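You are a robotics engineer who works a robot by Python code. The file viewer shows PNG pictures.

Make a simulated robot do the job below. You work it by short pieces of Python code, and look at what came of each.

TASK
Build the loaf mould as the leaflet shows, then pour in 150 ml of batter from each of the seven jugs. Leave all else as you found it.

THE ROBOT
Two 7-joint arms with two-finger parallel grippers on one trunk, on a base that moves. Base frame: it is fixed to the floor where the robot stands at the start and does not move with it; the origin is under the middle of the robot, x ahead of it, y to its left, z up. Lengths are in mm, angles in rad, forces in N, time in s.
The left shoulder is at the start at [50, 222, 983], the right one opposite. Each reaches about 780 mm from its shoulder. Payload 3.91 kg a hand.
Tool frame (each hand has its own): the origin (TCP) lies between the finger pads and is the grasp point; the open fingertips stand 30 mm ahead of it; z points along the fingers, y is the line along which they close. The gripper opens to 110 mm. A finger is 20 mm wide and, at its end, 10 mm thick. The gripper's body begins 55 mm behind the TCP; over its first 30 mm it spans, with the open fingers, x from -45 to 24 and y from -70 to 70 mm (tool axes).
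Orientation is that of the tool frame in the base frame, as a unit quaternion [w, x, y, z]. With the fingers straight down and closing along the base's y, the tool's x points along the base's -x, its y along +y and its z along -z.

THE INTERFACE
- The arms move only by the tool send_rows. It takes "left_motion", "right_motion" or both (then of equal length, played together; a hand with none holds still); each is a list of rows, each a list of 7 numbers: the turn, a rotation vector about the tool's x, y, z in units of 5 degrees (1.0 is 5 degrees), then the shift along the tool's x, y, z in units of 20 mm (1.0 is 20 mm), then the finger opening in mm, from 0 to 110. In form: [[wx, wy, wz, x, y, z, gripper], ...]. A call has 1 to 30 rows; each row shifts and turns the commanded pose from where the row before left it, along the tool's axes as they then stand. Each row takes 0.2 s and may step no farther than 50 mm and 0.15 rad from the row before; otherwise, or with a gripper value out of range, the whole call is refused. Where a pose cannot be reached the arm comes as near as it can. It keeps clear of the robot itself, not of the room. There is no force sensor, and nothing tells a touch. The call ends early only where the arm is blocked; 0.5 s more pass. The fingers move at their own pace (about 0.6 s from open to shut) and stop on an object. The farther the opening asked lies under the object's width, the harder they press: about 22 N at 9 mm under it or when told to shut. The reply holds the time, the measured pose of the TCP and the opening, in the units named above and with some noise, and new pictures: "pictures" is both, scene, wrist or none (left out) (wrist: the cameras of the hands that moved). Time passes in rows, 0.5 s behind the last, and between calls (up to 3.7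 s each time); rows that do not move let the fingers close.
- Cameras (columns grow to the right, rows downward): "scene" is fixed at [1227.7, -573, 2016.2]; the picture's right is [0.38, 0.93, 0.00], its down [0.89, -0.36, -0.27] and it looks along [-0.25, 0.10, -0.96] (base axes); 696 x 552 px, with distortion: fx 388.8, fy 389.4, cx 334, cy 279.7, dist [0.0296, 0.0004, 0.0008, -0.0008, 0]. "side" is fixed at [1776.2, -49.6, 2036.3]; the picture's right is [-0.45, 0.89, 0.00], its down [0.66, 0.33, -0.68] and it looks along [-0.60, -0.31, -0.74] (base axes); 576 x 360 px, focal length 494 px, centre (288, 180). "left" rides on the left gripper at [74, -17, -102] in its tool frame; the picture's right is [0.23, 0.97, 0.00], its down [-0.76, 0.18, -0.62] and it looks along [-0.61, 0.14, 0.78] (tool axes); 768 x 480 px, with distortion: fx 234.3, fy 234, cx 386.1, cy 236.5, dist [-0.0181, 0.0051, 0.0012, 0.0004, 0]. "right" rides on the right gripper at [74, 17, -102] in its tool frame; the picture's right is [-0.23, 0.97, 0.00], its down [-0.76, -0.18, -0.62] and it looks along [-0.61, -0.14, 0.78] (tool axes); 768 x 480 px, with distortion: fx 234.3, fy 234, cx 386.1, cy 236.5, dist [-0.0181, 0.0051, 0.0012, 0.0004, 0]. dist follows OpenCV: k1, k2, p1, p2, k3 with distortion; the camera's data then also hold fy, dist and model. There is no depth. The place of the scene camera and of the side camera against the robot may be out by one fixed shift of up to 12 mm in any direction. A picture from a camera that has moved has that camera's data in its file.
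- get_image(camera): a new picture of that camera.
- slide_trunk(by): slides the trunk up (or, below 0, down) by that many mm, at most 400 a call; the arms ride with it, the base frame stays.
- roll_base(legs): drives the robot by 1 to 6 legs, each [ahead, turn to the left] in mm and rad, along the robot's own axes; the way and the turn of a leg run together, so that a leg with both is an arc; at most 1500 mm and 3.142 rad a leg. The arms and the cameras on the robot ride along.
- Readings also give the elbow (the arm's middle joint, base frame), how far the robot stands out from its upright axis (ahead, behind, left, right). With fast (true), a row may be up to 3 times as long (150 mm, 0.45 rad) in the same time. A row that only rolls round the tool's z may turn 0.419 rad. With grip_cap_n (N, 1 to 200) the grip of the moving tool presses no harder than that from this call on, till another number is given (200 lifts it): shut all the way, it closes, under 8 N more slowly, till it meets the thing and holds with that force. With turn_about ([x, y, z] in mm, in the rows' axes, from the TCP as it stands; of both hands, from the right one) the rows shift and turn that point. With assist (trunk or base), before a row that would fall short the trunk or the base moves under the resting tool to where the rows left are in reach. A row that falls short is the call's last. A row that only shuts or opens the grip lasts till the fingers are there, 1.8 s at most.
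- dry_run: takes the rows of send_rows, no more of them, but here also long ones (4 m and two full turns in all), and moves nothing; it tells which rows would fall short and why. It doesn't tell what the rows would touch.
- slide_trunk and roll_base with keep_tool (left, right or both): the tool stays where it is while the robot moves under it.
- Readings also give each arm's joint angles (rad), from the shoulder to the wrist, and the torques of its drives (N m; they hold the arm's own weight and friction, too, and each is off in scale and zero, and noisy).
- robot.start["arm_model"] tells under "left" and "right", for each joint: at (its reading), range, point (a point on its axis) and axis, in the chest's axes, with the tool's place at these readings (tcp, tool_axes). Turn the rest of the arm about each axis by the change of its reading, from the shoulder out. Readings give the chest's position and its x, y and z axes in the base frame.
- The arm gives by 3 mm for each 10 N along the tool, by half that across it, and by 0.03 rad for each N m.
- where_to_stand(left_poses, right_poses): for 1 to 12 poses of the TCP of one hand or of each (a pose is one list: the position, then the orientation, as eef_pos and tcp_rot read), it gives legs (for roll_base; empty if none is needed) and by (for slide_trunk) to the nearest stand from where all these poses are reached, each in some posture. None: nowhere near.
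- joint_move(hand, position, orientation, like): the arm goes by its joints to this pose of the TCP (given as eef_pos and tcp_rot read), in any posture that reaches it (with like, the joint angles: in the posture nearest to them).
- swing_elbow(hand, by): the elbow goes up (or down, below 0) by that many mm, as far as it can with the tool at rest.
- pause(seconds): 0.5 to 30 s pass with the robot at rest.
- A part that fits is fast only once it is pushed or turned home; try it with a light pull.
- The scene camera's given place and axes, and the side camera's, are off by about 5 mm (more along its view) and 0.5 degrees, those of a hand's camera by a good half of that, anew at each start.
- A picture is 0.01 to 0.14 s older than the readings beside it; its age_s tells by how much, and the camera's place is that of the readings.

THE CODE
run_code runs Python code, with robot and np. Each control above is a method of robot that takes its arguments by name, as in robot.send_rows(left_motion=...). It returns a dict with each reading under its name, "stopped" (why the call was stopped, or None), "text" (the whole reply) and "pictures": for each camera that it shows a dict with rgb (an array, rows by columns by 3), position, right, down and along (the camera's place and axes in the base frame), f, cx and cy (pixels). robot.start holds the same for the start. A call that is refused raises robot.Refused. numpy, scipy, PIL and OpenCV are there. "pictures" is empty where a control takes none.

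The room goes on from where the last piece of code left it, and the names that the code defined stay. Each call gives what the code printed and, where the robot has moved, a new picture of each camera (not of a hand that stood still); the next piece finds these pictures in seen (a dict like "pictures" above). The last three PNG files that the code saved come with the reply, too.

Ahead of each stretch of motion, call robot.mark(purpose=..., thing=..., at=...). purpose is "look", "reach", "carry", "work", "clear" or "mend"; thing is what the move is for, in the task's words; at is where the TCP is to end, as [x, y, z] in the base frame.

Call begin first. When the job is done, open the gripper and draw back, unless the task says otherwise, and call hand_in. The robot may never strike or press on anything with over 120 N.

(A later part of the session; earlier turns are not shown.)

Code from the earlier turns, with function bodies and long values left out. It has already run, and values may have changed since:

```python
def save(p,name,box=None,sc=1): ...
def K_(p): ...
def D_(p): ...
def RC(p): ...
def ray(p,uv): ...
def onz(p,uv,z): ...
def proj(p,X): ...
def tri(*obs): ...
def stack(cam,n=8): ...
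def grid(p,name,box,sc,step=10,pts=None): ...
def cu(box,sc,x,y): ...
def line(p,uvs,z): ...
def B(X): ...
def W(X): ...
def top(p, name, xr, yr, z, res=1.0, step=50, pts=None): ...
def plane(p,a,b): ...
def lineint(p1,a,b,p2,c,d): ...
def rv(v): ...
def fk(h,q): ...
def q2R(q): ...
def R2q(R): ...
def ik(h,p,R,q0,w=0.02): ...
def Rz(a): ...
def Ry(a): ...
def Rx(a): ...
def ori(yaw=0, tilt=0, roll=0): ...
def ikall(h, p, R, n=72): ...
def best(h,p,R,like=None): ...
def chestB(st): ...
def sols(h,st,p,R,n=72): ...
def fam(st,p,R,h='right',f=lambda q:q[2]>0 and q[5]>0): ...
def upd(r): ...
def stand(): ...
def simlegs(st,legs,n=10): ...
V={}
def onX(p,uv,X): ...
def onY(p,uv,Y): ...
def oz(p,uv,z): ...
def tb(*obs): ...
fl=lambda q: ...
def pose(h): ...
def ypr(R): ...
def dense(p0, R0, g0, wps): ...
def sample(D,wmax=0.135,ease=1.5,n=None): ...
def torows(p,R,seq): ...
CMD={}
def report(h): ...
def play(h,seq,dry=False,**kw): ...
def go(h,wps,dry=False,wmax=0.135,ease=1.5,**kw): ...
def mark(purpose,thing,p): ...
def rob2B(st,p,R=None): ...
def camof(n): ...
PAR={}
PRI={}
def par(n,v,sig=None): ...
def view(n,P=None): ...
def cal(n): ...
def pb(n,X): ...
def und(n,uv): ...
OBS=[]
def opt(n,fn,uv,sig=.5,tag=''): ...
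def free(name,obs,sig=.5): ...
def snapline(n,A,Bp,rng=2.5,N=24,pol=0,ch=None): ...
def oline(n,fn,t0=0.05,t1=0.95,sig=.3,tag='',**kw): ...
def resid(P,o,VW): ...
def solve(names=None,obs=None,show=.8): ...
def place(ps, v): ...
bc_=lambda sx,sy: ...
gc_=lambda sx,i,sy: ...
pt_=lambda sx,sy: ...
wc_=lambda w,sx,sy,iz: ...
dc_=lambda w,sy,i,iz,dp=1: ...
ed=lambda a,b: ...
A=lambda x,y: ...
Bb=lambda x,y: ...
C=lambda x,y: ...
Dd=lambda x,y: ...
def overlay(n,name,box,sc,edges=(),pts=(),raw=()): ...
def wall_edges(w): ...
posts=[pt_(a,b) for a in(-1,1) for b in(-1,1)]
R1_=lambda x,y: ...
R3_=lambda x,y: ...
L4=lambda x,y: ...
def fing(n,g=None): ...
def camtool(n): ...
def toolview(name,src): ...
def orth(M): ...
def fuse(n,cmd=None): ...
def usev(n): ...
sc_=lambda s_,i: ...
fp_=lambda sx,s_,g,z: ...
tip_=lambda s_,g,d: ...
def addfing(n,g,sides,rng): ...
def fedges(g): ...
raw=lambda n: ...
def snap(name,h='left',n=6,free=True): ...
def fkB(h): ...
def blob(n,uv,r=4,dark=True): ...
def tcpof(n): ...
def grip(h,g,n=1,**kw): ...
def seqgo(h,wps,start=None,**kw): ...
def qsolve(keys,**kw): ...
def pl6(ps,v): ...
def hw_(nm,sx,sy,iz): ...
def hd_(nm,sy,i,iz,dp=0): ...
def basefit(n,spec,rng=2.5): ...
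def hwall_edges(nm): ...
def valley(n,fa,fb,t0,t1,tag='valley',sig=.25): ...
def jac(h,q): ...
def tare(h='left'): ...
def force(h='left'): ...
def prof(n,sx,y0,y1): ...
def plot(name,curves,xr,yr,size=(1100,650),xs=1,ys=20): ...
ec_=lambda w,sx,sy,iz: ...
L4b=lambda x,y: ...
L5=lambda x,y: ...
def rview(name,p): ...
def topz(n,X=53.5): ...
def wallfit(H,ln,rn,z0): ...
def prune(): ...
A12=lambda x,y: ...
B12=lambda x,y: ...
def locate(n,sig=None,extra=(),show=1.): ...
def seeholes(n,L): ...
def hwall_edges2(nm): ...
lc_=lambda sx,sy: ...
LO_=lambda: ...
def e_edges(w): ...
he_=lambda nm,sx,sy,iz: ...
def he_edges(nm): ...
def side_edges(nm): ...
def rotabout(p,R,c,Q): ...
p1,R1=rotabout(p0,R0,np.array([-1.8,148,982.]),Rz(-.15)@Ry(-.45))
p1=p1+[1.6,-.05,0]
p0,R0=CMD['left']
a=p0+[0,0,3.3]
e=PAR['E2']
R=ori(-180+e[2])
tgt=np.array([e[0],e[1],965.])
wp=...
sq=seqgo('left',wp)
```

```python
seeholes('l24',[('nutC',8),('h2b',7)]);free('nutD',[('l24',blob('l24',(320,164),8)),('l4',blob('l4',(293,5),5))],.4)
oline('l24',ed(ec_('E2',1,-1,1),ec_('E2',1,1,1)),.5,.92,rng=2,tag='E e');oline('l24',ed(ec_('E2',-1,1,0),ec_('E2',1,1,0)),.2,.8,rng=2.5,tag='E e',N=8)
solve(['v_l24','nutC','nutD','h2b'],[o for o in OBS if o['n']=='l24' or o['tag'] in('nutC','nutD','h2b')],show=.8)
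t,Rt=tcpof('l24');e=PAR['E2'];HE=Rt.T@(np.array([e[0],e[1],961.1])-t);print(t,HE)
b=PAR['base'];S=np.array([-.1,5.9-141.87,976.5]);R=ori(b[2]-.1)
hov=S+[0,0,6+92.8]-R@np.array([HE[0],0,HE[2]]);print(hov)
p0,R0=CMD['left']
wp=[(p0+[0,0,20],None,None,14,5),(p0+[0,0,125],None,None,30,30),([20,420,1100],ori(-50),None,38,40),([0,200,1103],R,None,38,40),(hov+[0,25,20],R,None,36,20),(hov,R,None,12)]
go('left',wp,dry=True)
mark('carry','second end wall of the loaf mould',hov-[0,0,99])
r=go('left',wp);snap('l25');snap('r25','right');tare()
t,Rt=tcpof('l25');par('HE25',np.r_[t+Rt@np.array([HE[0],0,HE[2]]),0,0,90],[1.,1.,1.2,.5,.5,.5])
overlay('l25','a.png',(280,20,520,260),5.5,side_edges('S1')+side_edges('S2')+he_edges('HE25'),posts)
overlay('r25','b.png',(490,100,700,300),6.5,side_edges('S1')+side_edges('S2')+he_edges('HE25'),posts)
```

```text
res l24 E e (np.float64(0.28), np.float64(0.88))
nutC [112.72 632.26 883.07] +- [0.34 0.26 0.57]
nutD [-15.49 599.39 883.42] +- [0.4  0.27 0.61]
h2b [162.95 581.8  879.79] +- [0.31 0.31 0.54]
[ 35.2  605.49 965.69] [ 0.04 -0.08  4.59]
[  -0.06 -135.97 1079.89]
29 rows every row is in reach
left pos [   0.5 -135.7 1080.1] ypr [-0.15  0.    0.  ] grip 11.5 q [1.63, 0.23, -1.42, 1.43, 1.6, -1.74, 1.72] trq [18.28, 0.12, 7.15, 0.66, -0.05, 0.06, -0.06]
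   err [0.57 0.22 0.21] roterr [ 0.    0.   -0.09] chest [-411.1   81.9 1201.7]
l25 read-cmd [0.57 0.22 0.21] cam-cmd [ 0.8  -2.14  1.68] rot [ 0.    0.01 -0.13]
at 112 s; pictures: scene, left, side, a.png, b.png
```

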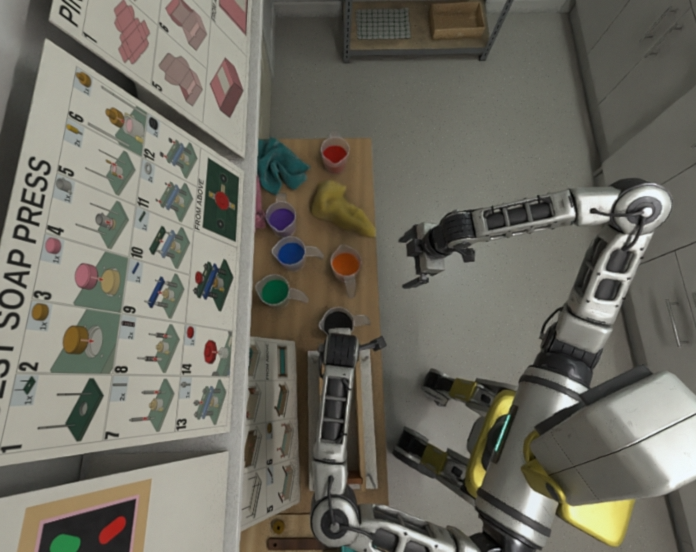

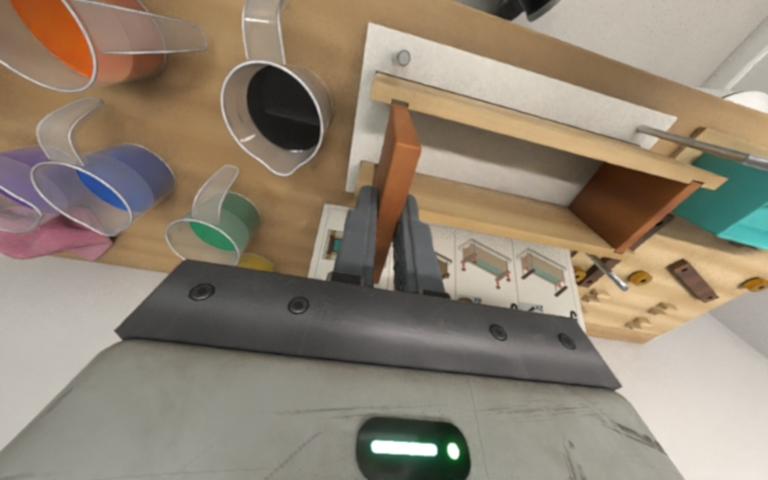

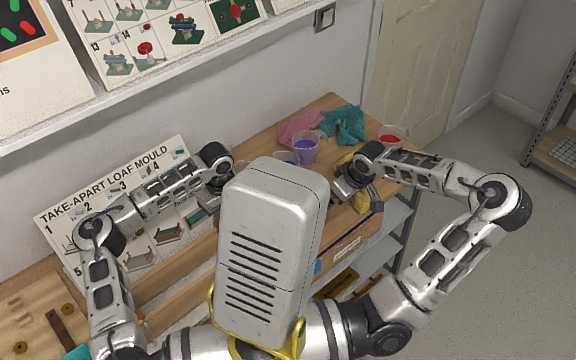

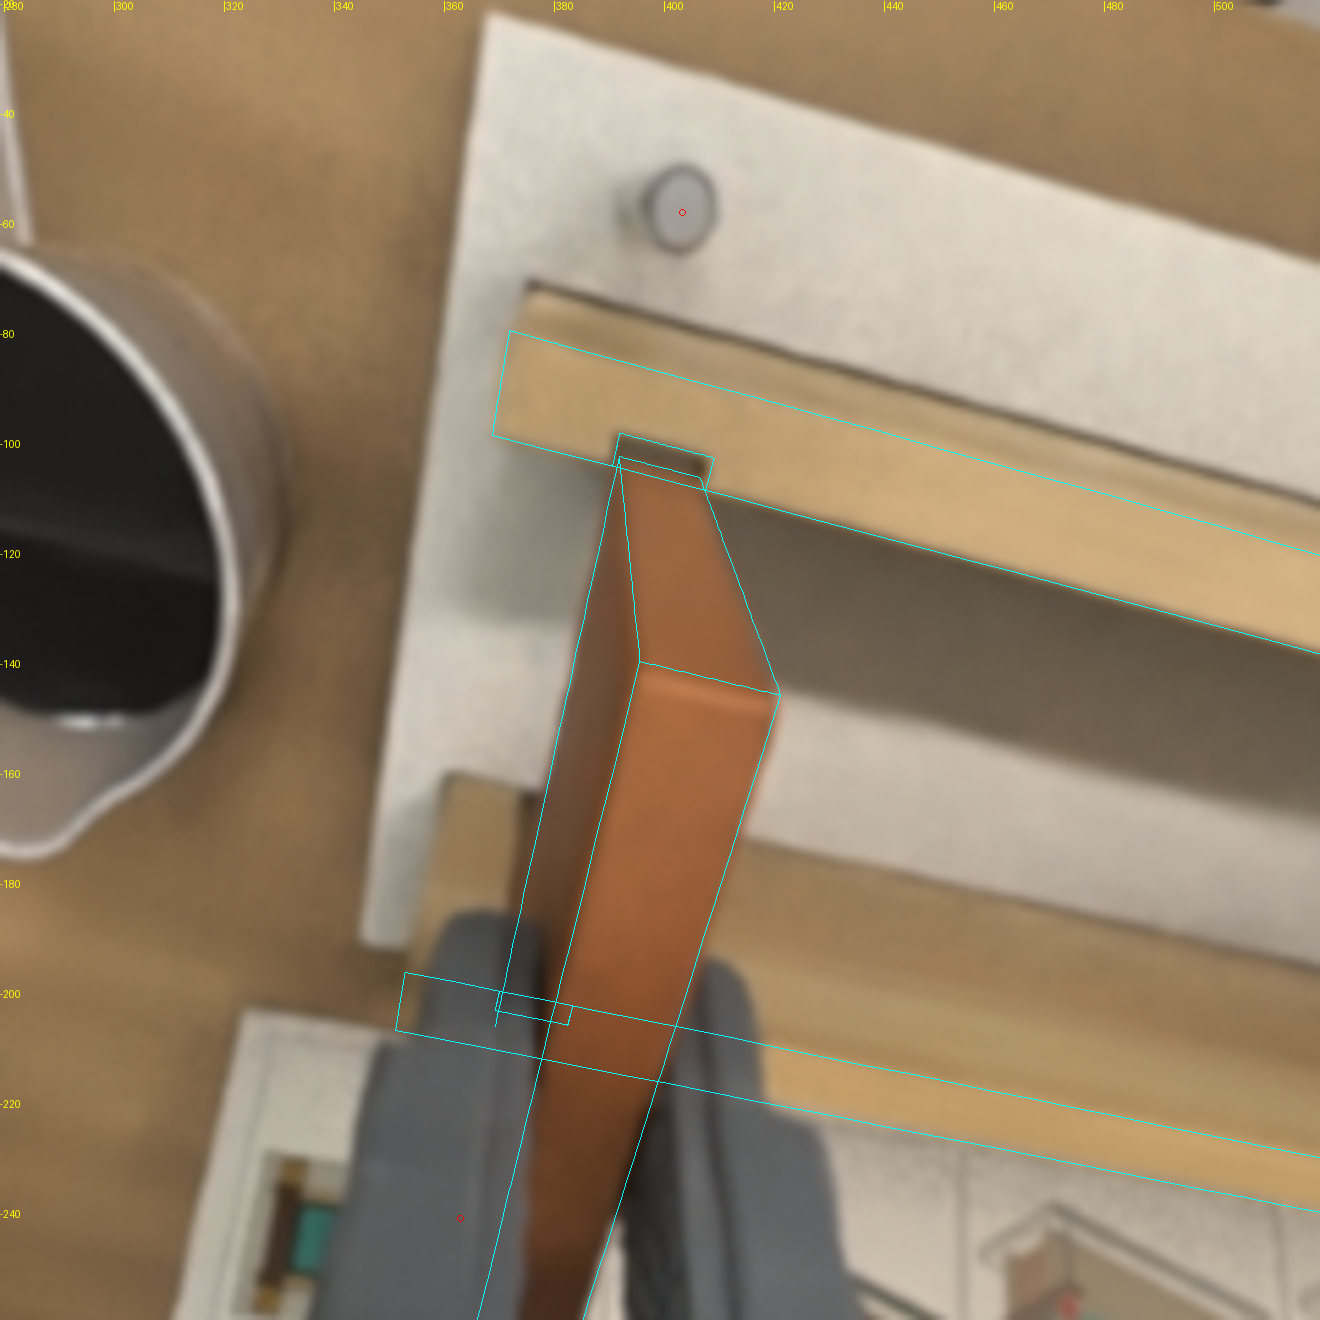

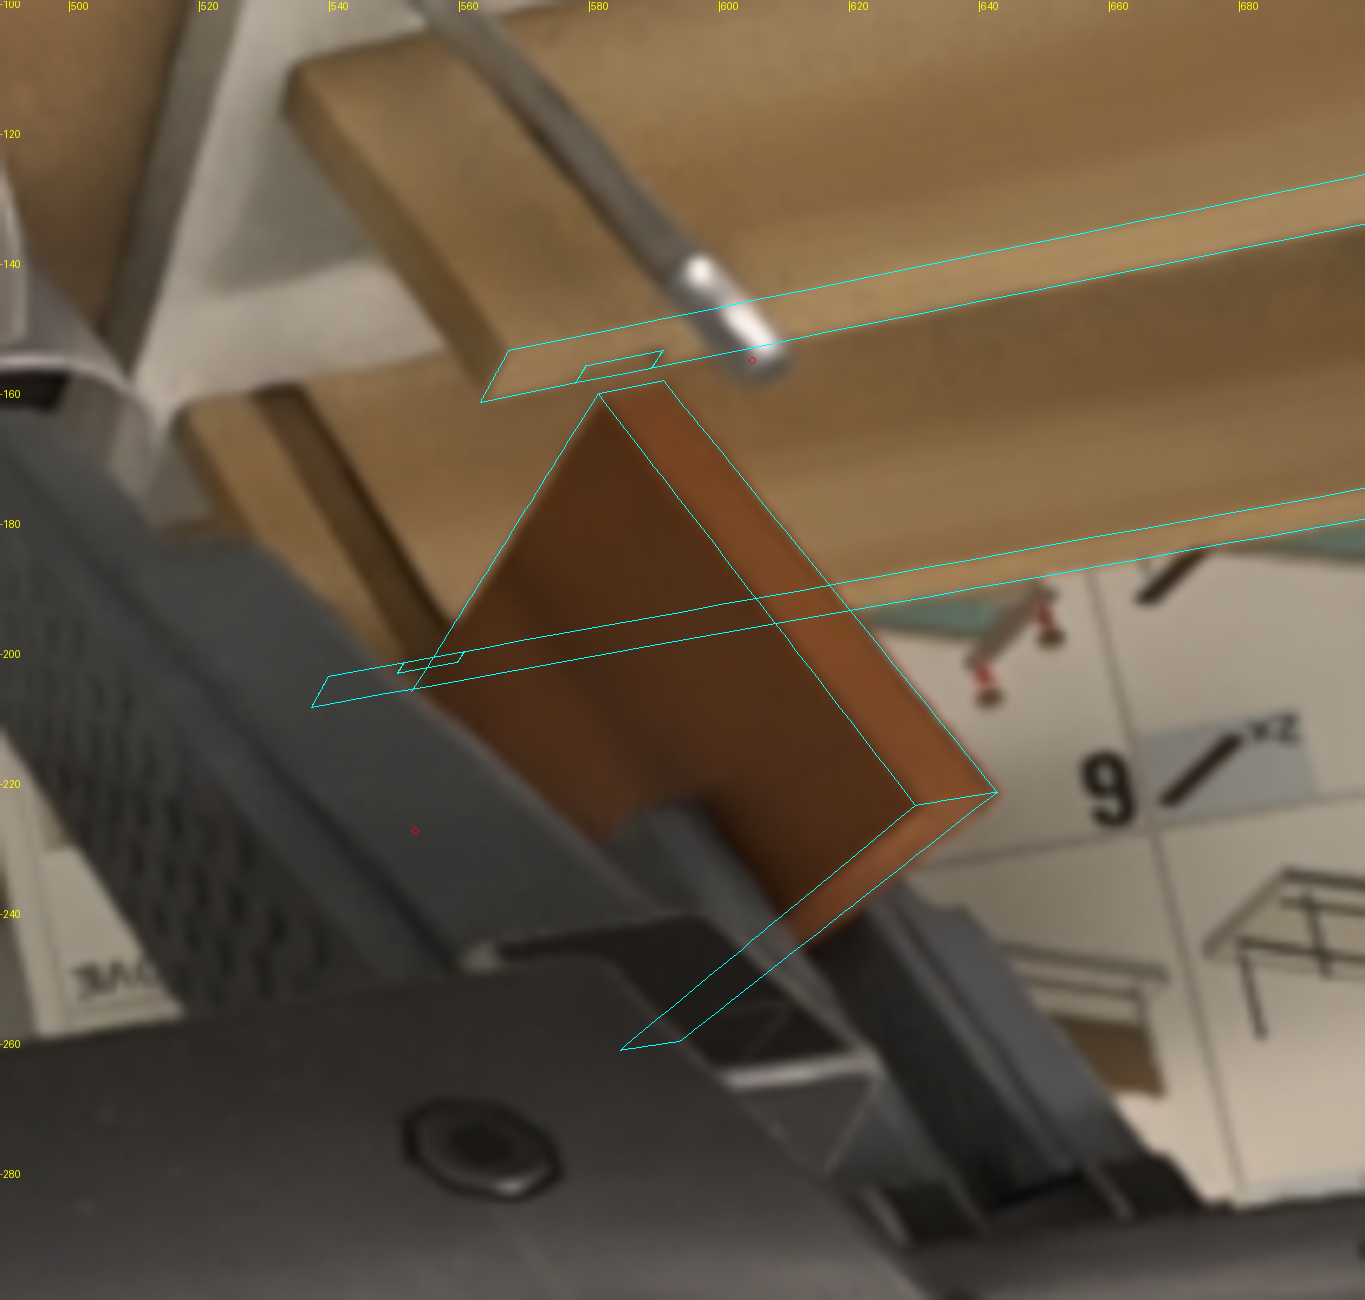

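```python
n='l25';H='HE25'
basefit(n,[('b',-1,0,.03,.6),('be',-1,0,.03,.95),('g',1,0,.25,.7)],rng=2)
opt(n,pt_(-1,-1),cu((280,20),5.5,682,208),.4,'pt')
oline(n,ed(hw_('S2',-1,-1,1),hw_('S2',-1,1,1)),.5,.85,rng=2,tag='S top')
oline(n,ed(hd_('S2',1,0,1,1),hd_('S2',1,1,1,1)),.2,.8,rng=1.5,tag='S d',N=8)
oline(n,ed(hw_('S2',-1,1,1),hw_('S2',1,1,1)),.2,.8,rng=1.5,tag='S end',N=8,sig=.5)
oline(n,ed(hw_('S1',1,-1,1),hw_('S1',1,1,1)),.22,.6,rng=2,tag='S top')
oline(n,ed(hd_('S1',-1,1,0),hd_('S1',-1,1,1)),.12,.5,rng=2,tag='S d',N=12)
oline(n,ed(he_(H,-1,1,0),he_(H,1,1,0)),.15,.85,rng=1.5,tag='he',N=8,sig=.5)
oline(n,ed(he_(H,1,1,0),he_(H,1,1,1)),.25,.85,rng=2,tag='he',N=10)
oline(n,ed(he_(H,-1,-1,0),he_(H,-1,1,0)),.55,.95,rng=2,tag='he')
oline(n,ed(he_(H,1,-1,1),he_(H,1,1,1)),.6,.95,rng=2,tag='he')
n='r25';basefit(n,[('be',-1,0,.05,.6)],rng=1.8)
oline(n,ed(hw_('S2',-1,-1,1),hw_('S2',-1,1,1)),.3,.8,rng=1.8,tag='S top');oline(n,ed(hw_('S1',1,-1,1),hw_('S1',1,1,1)),.45,.6,rng=1.8,tag='S top',N=12)
oline(n,ed(hw_('S2',-1,1,0),hw_('S2',-1,1,1)),.15,.7,rng=1.8,tag='S end');oline(n,ed(hd_('S1',-1,0,0),hd_('S1',-1,0,1)),.15,.85,rng=1.5,tag='hd');oline(n,ed(hd_('S1',-1,1,0),hd_('S1',-1,1,1)),.15,.85,rng=1.5,tag='hd')
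oline(n,ed(he_(H,-1,-1,0),he_(H,-1,1,0)),.25,.95,rng=1.5,tag='he');oline(n,ed(he_(H,1,1,0),he_(H,1,1,1)),.1,.95,rng=1.5,tag='he');oline(n,ed(he_(H,1,-1,1),he_(H,1,1,1)),.75,.97,rng=1.5,tag='he',N=10)
solve(['v_l25','v_r25','S1','S2',H],[o for o in OBS if o['n'] in('l21','r21','l25','r25') and not(o['tag']=='he' and o['n']=='l21')],show=.6)
sb=(hd_('S1',-1,0,1,1)(PAR)+hd_('S1',-1,1,1,1)(PAR))/2;sf=(hd_('S2',1,0,1,1)(PAR)+hd_('S2',1,1,1,1)(PAR))/2
wf=(he_(H,1,1,0)(PAR)+he_(H,-1,1,0)(PAR))/2;wb=(he_(H,1,-1,0)(PAR)+he_(H,-1,-1,0)(PAR))/2
print('slots',sf,sb,'wall',wf,wb,'tcp',tcpof('l25')[0])
```

```text
res l21 S top (np.float64(0.14), np.float64(1.2))
  res l25 S top (np.float64(0.2), np.float64(0.78))
S1 [ 47.49   5.97 875.36   0.     0.3    0.  ] +- [0.41 0.18 0.37 0.09 0.3  0.11]
S2 [-48.39   5.9  875.53   0.04   0.03 179.97] +- [0.16 0.34 0.3  0.1  0.37 0.07]
HE25 [   1.34 -136.15 1075.8    -0.03    0.61   90.  ] +- [0.34 0.28 0.4  0.2  0.22 0.31]
slots [ -46.4  -135.93  977.23] [  46.03 -135.91  977.01] wall [ -44.18 -136.81  983.32] [  45.67 -136.81  982.75] tcp [   0.51 -136.5  1080.6 ]
at 112 s; pictures: none, as the robot has not moved
```

```python
p0,R0=CMD['left'];c=(wf+wb)/2;p1,R1=rotabout(p0,R0,c,Rx(.3)@Ry(-.3));p1=p1+((sf+sb)/2-c)*[1,1,0]
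mark('work','second end wall of the loaf mould',p1-[0,0,99])
r=play('left',[(p1+[0,0,-z],R1,0) for z in(1,2.5,4,5.5,7.5,10,12)]);F,M=force()
if F[2]>-5 and pose('left')[0][2]-CMD['left'][0][2]<2.5:
    a=p1-[0,0,983.0-882.9]
    r=go('left',[(a+[0,0,8],R1,None,11,3),(a-[0,0,3.5],R1,None,3.5)],ease=1.5);force()
snap('l26',free=False);snap('r26','right')
overlay('l26','a.png',(280,20,520,290),5,side_edges('S1')+side_edges('S2'),posts)
overlay('r26','b.png',(490,100,700,300),5.5,side_edges('S1')+side_edges('S2'),posts)
```

```text
left pos [  -1.  -135.7 1068.1] ypr [-0.15  0.03  0.16] grip 11.5 q [1.61, 0.24, -1.43, 1.44, 1.59, -1.72, 1.72] trq [19.13, 0.47, 7.14, 0.77, -0.03, 0.07, -0.03]
   err [ 0.48 -0.08  0.21] roterr [-0.14  0.33 -0.09] chest [-411.1   81.9 1201.7]
   hand pushes with N [-0.4  1.5  0.9] Nm [-0.28 -0.08  0.03]
left pos [  -0.6 -135.9  981.7] ypr [-0.15 -0.25 -0.04] grip 11.5 q [1.47, 0.25, -1.54, 1.46, 1.47, -1.57, 1.72] trq [13.76, -0.37, 3.97, 0.66, -0.13, 0.26, -0.1]
   err [ 0.91 -0.35  5.41] roterr [-0.34  0.05 -0.09] chest [-411.5   82.7 1203.2]
   hand pushes with N [ -1.   -1.1 -11.2] Nm [ 0.   -0.24 -0.04]
l26 read-cmd [ 0.91 -0.35  5.41] cam-cmd [1.29 0.21 5.52] rot [-0.3   0.06 -0.06]
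at 116 s; pictures: scene, left, side, a.png, b.png
```

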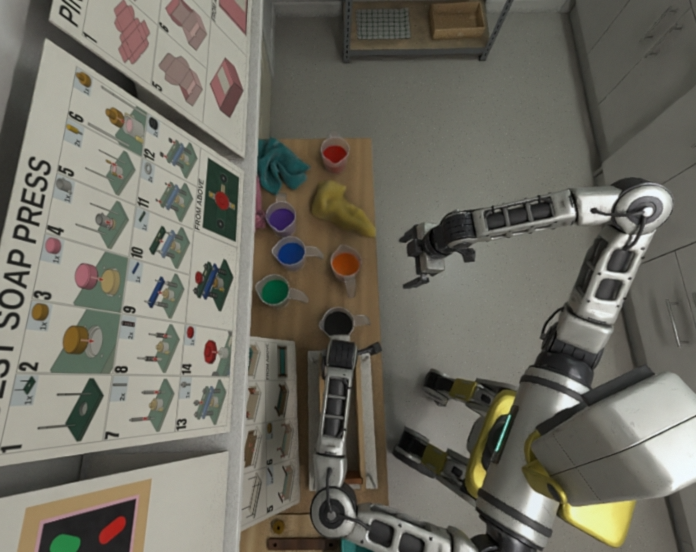

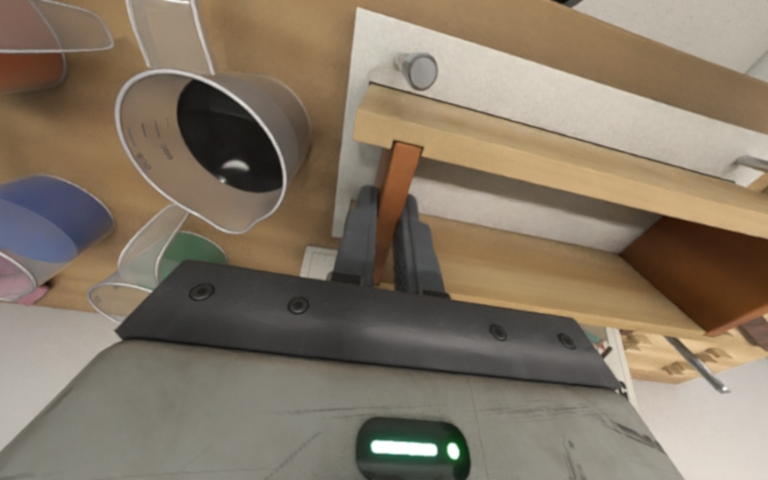

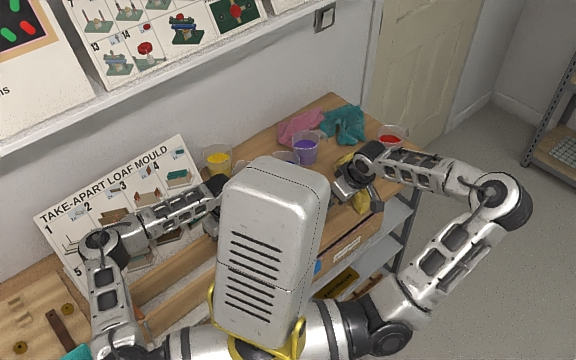

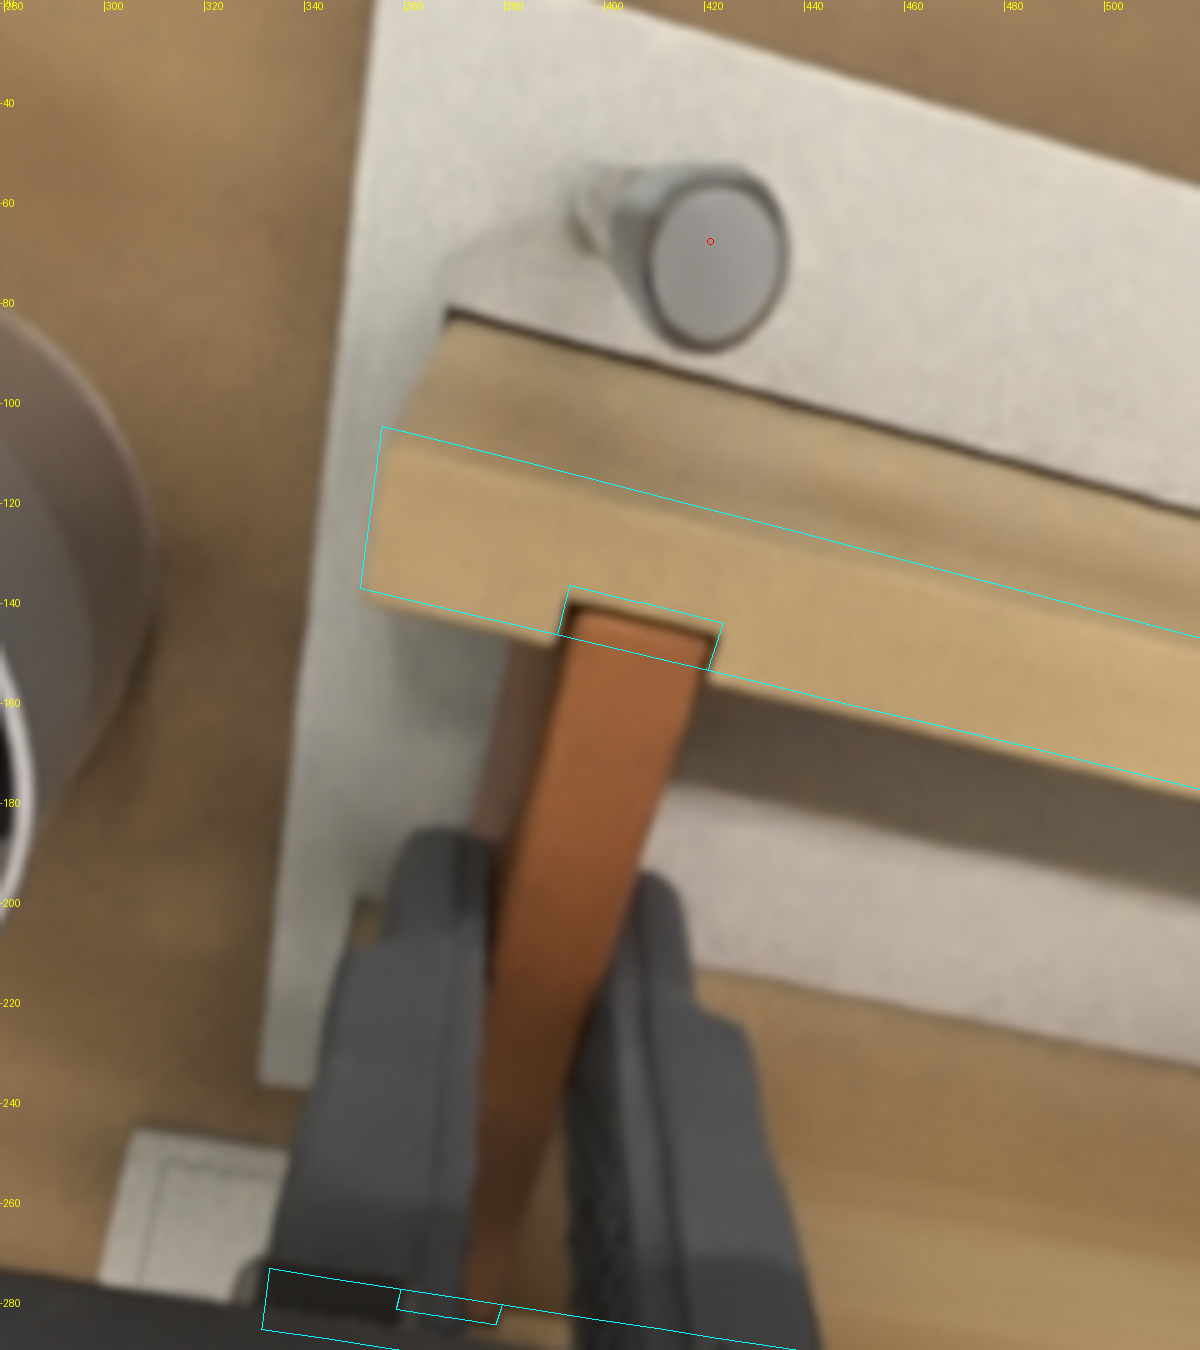

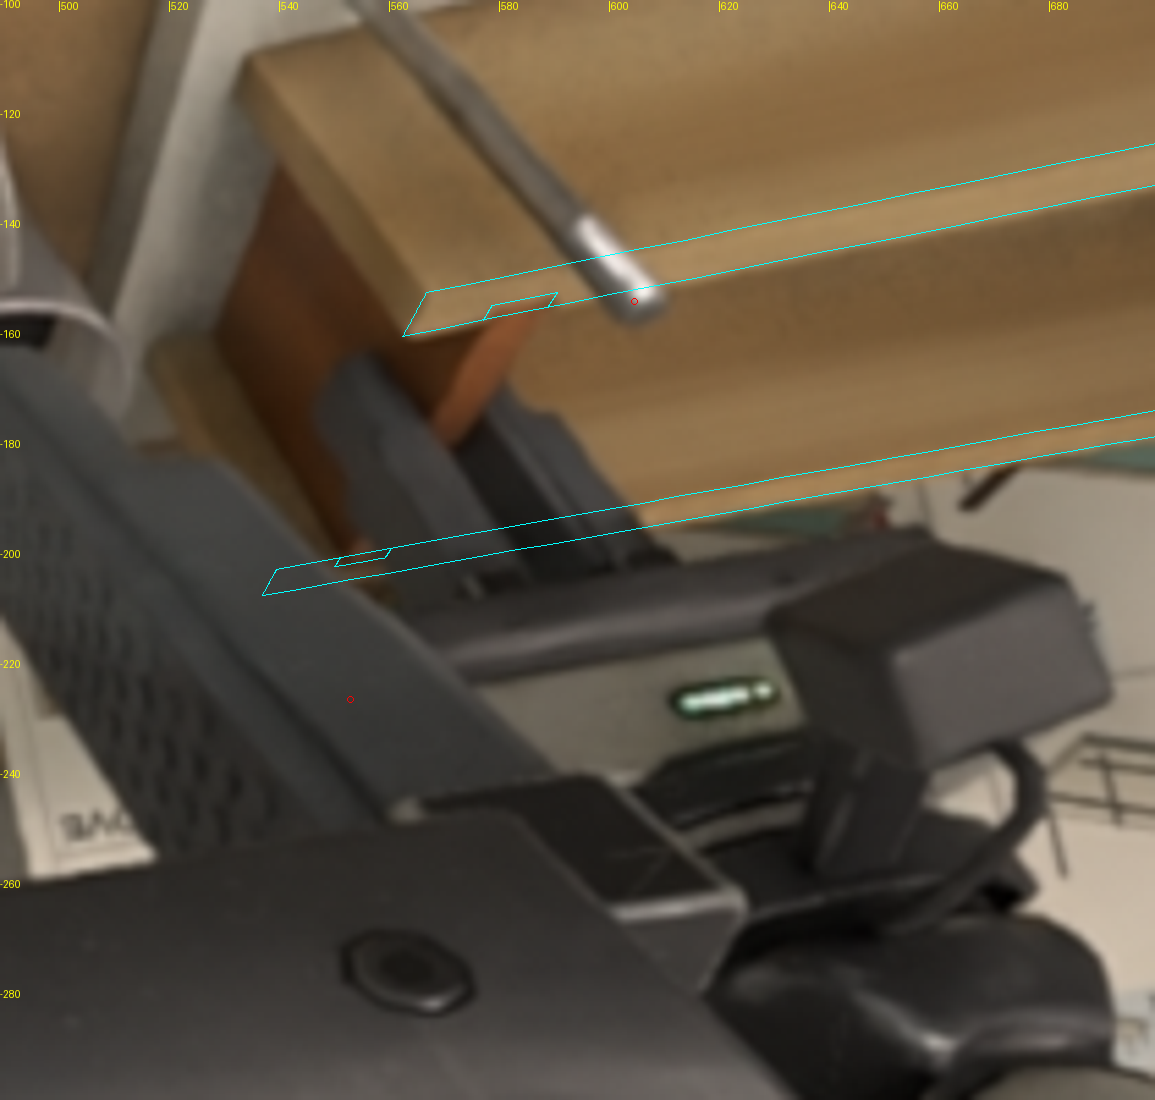

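```python
OBS[:]=[o for o in OBS if o['tag']!='E b']
par('L2',PAR['L']+[1.5,0,0],[4,4,1.5])
l2_=lambda sx,sy,top=1:(lambda P:place(P['L2'],[sx*P['ldim'][0],sy*P['ldim'][1],P['ldim'][2] if top else P['wdim'][2]]))
lin2=[ed(l2_(s_,-1),l2_(s_,1)) for s_ in(-1,1)]+[ed(l2_(-1,s_),l2_(1,s_)) for s_ in(-1,1)]+[ed(l2_(a_,b_,0),l2_(a_,b_)) for a_ in(-1,1) for b_ in(-1,1)]+[ed(l2_(-1,s_,0),l2_(1,s_,0)) for s_ in(-1,1)]
overlay('l21','a.png',(460,70,768,260),4.8,lin2)
overlay('l20','b.png',(200,50,400,290),5.5,lin2)
```

```text
at 116 s; pictures: a.png, b.png
```

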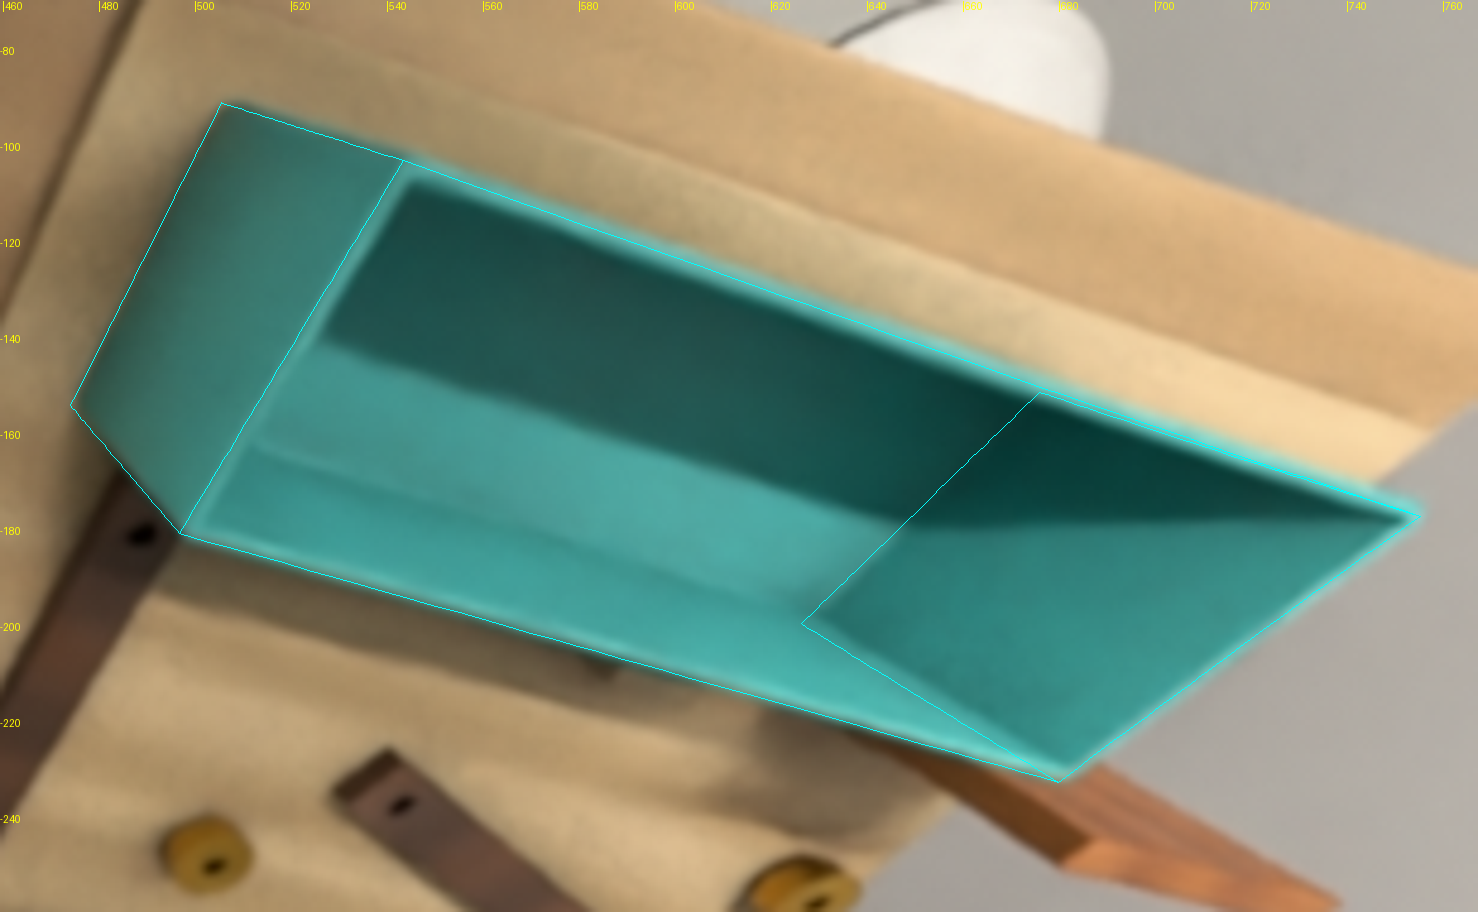

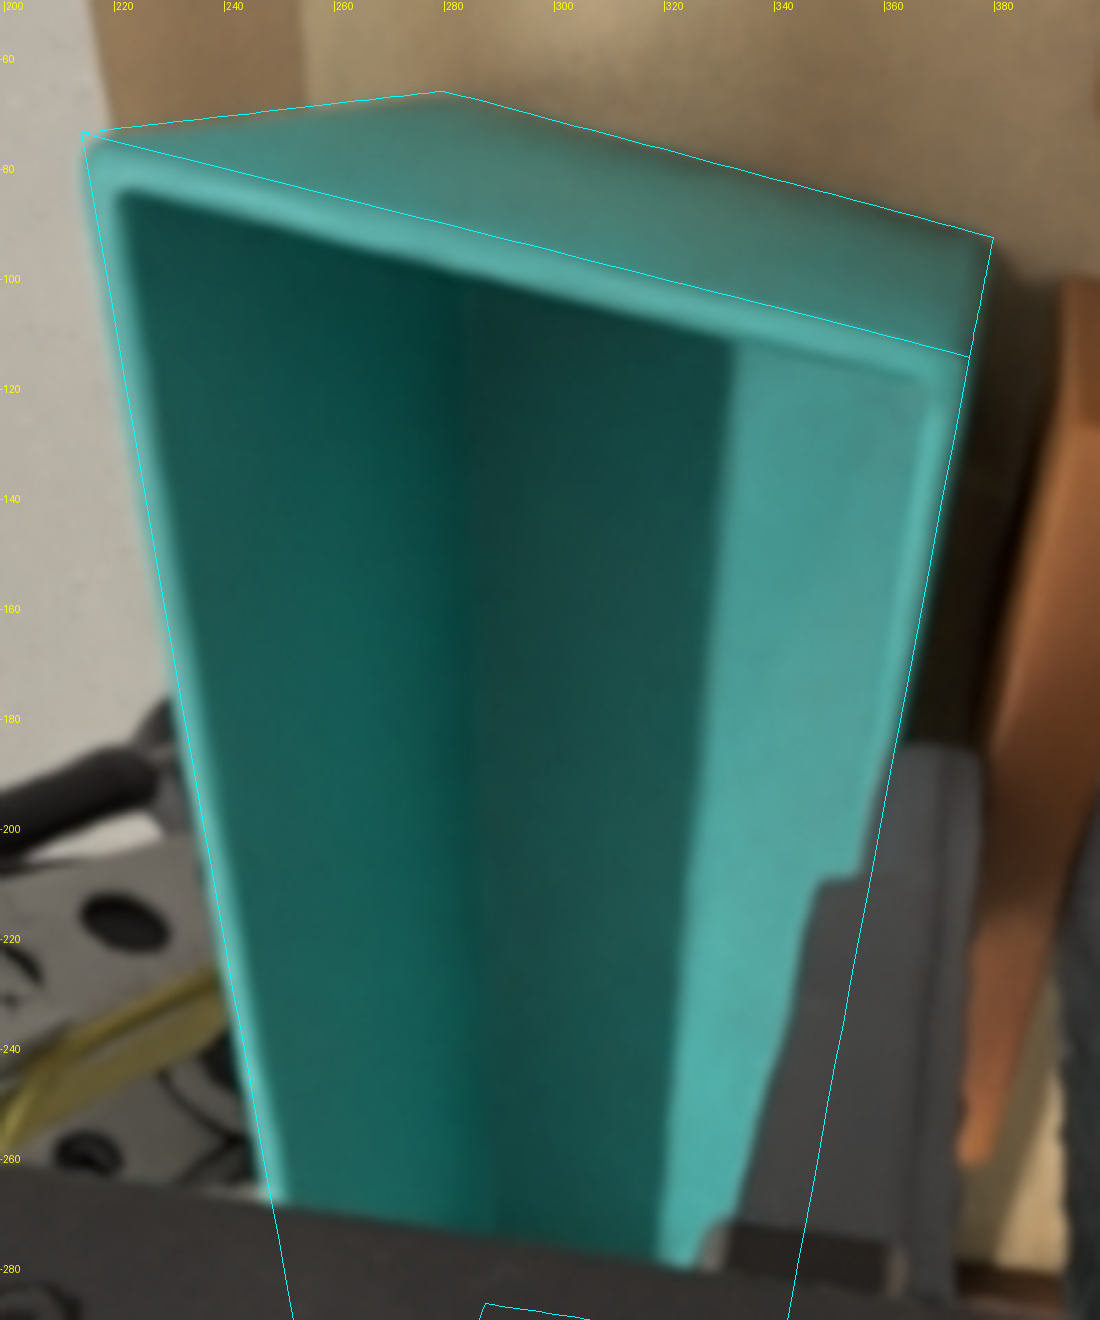

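```python
for n in('l21',):
    oline(n,ed(l2_(-1,-1),l2_(-1,1)),.05,.6,rng=3.5,tag='M',pol=0);oline(n,ed(l2_(1,-1),l2_(1,1)),.05,.6,rng=2,tag='M');oline(n,ed(l2_(-1,1),l2_(1,1)),.15,.8,rng=1.5,tag='M');oline(n,ed(l2_(-1,-1,0),l2_(1,-1,0)),.1,.6,rng=2,tag='M')
oline('l20',ed(l2_(-1,-1),l2_(-1,1)),.5,.6,rng=2,tag='M',N=10);oline('l20',ed(l2_(1,-1),l2_(1,1)),.85,.97,rng=2.5,tag='M');oline('l20',ed(l2_(-1,1,0),l2_(1,1,0)),.1,.7,rng=2,tag='M');oline('l20',ed(l2_(-1,1,0),l2_(-1,1)),.1,.85,rng=2,tag='M')
PRI['ldim']=(np.array([40,134,955.]),np.array([1,1,.5]))
solve(['L2','ldim'],[o for o in OBS if o['tag']=='M'],show=.5)
L=PAR['L2'];R=ori(-90+L[2]);tgt=np.array([L[0],L[1],968.])
p0,R0=CMD['left'];a=p0+[0,0,5]
mark('clear','second end wall of the loaf mould',a+[0,0,60])
r=play('left',[(p0+[0,0,3],R0,0),(a,R0,0),(a,R0,26)])
wp=[(a+[0,0,75],R0,28,22,25),([0,100,1068],ori(-45),32,40,60),([L[0]+6,L[1]-40,1062],R,34,38,40),(tgt+[0,0,35],R,None,22,10),(tgt,R,None,12)]
sq=seqgo('left',wp);play('left',sq,dry=True)
mark('reach','liner of the loaf mould',tgt)
r=play('left',sq);tare();r=grip('left',64);force();snap('l27')
overlay('l27','a.png',(200,0,600,300),3.6,lin2)
```

```text
res l21 M (np.float64(1.18), np.float64(0.21))
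  res l21 M (np.float64(-0.57), np.float64(0.13))
  res l21 M (np.float64(0.81), np.float64(0.19))
  res l20 M (np.float64(-2.21), np.float64(0.15))
  res l20 M (np.float64(-0.65), np.float64(0.2))
L2 [-26.61 409.46  -1.82] +- [0.11 0.15 0.09]
ldim [ 39.25 134.17 955.07] +- [0.13 0.15 0.22]
left pos [  -2.2 -133.2  980.5] ypr [-0.15 -0.32  0.06] grip 26.6 q [1.47, 0.25, -1.54, 1.46, 1.47, -1.57, 1.73] trq [18.15, 0.09, 7.14, 0.61, 0.18, -0.05, -0.13]
   err [-0.74  2.34 -0.79] roterr [-0.24 -0.02 -0.09] chest [-410.9   82.4 1202.9]
24 rows every row is in reach
left pos [-27.5 409.6 965.5] ypr [-91.8   -0.02  -0.11] grip 32.9 q [1.5, 2.22, -1.72, 2.27, 1.47, -1.39, -1.02] trq [-2.2, 0.52, 6.1, 1.44, -0.05, 0.04, -0.07]
   err [-0.91  0.11 -2.5 ] roterr [-0.02  0.11  0.02] chest [-410.9   82.4 1203.4]
left pos [-27.6 409.4 965.5] ypr [-91.8   0.    0. ] grip 54.4 q [1.5, 2.22, -1.72, 2.27, 1.47, -1.39, -1.02] trq [-1.75, 0.52, 5.78, 1.2, -0.01, -0.01, -0.07]
   err [-0.97 -0.02 -2.5 ] roterr [0.   0.   0.02] chest [-411.    82.3 1203.4]
   hand pushes with N [ 0.9  0.4 -0.6] Nm [-0.11  0.21  0.  ]
l27 read-cmd [-0.97 -0.02 -2.5 ] cam-cmd [-1.48 -0.94  1.37] rot [-0.03  0.04  0.01]
at 131 s; pictures: scene, left, side, a.png
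```

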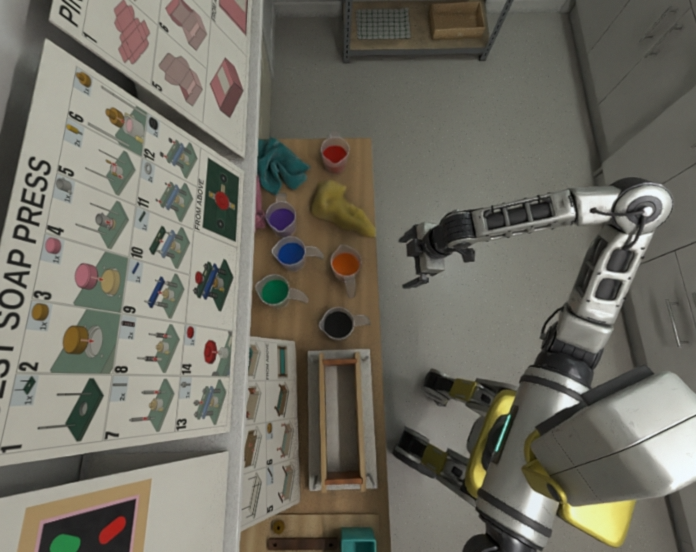

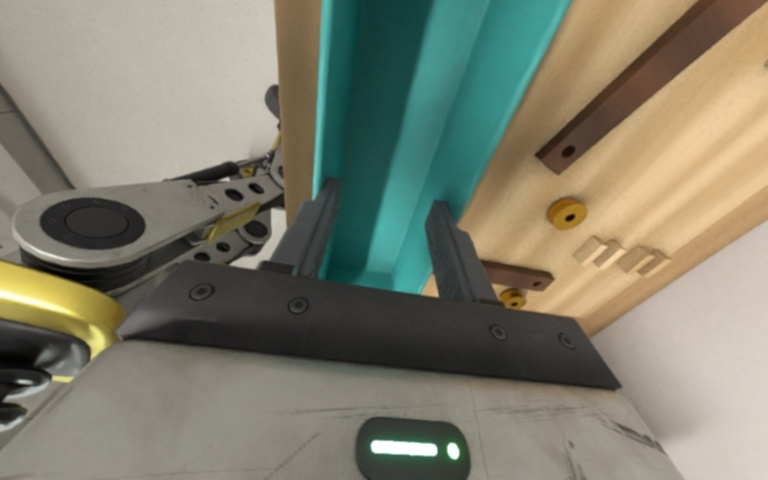

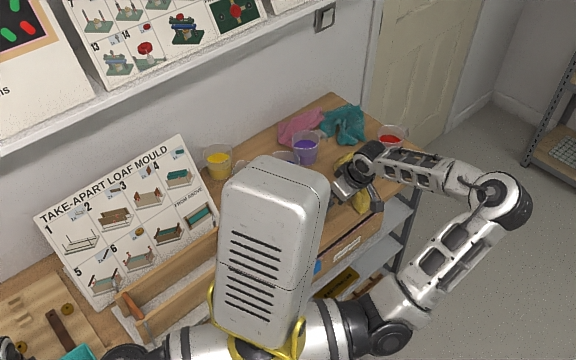

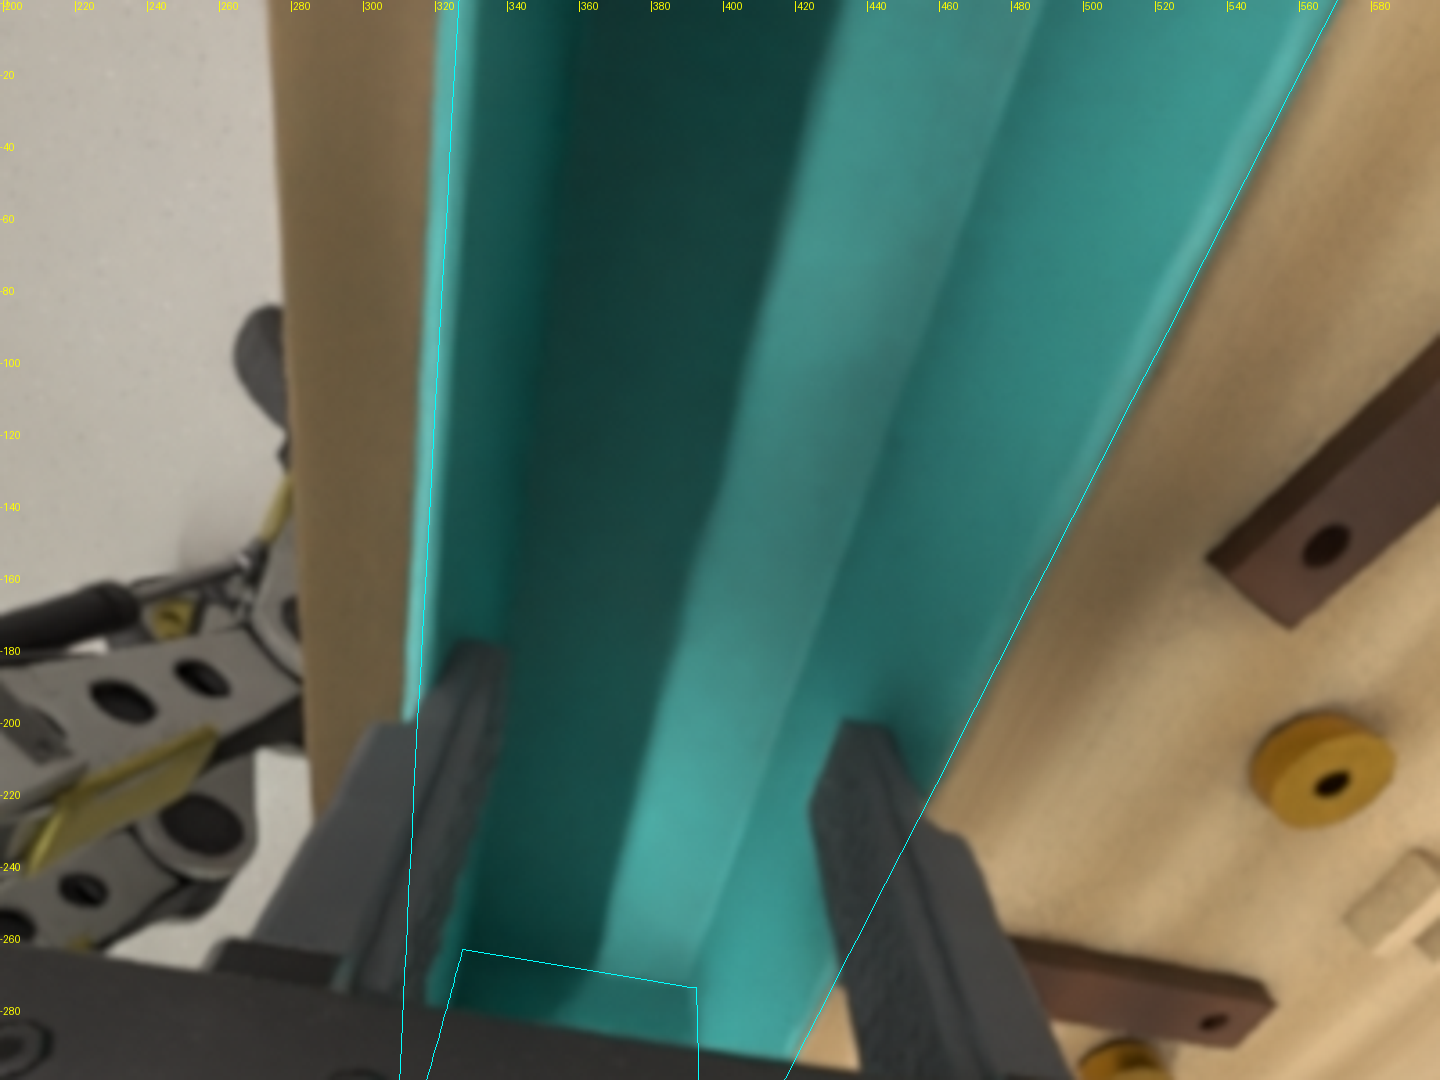

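```python
seeholes('l27',[('nutB',8),('h2a',9)]);t,Rt=locate('l27');T27=(t,Rt)
p0,R0=CMD['left'];tare()
mark('carry','liner of the loaf mould',[0,6,982])
r=go('left',[(p0+[0,0,22],R0,None,10)]);force();snap('l28')
a_=V['l27']['rgb'];b_=V['l28']['rgb']
for y in(20,100,170): print(y,[int(np.argmax(np.abs(np.diff(x[y,300:340,0].astype(float)-x[y,300:340,2]))))+300 for x in(a_,b_)],[int(np.argmax(np.abs(np.diff(x[y,460:590,0].astype(float)-x[y,460:590,2]))))+460 for x in(a_,b_)])
```

```text
l27 tcp [-27.44 409.4  967.46] [-91.78  -0.01  -0.04] minus cmd [-0.83 -0.06 -0.54] [-0.01  0.04  0.04]
left pos [-26.4 408.7 989.3] ypr [-91.8   -0.02  -0.11] grip 54.4 q [1.52, 2.23, -1.65, 2.28, 1.52, -1.47, -1.03] trq [-2.15, -0.18, 6.87, 1.21, 0.11, -0.07, -0.07]
   err [ 0.26 -0.74 -0.7 ] roterr [-0.02  0.11  0.02] chest [-409.5   82.  1204.3]
   hand pushes with N [ 2.6 -1.2  3.7] Nm [ 0.19  0.63 -0.  ]
l28 read-cmd [ 0.26 -0.74 -0.7 ] cam-cmd [ 0.67 -0.35 -0.35] rot [-0.04  0.13  0.09]
20 [320, 320] [561, 561]
100 [316, 316] [520, 520]
170 [313, 313] [484, 484]
at 137 s; pictures: scene, left, side
```

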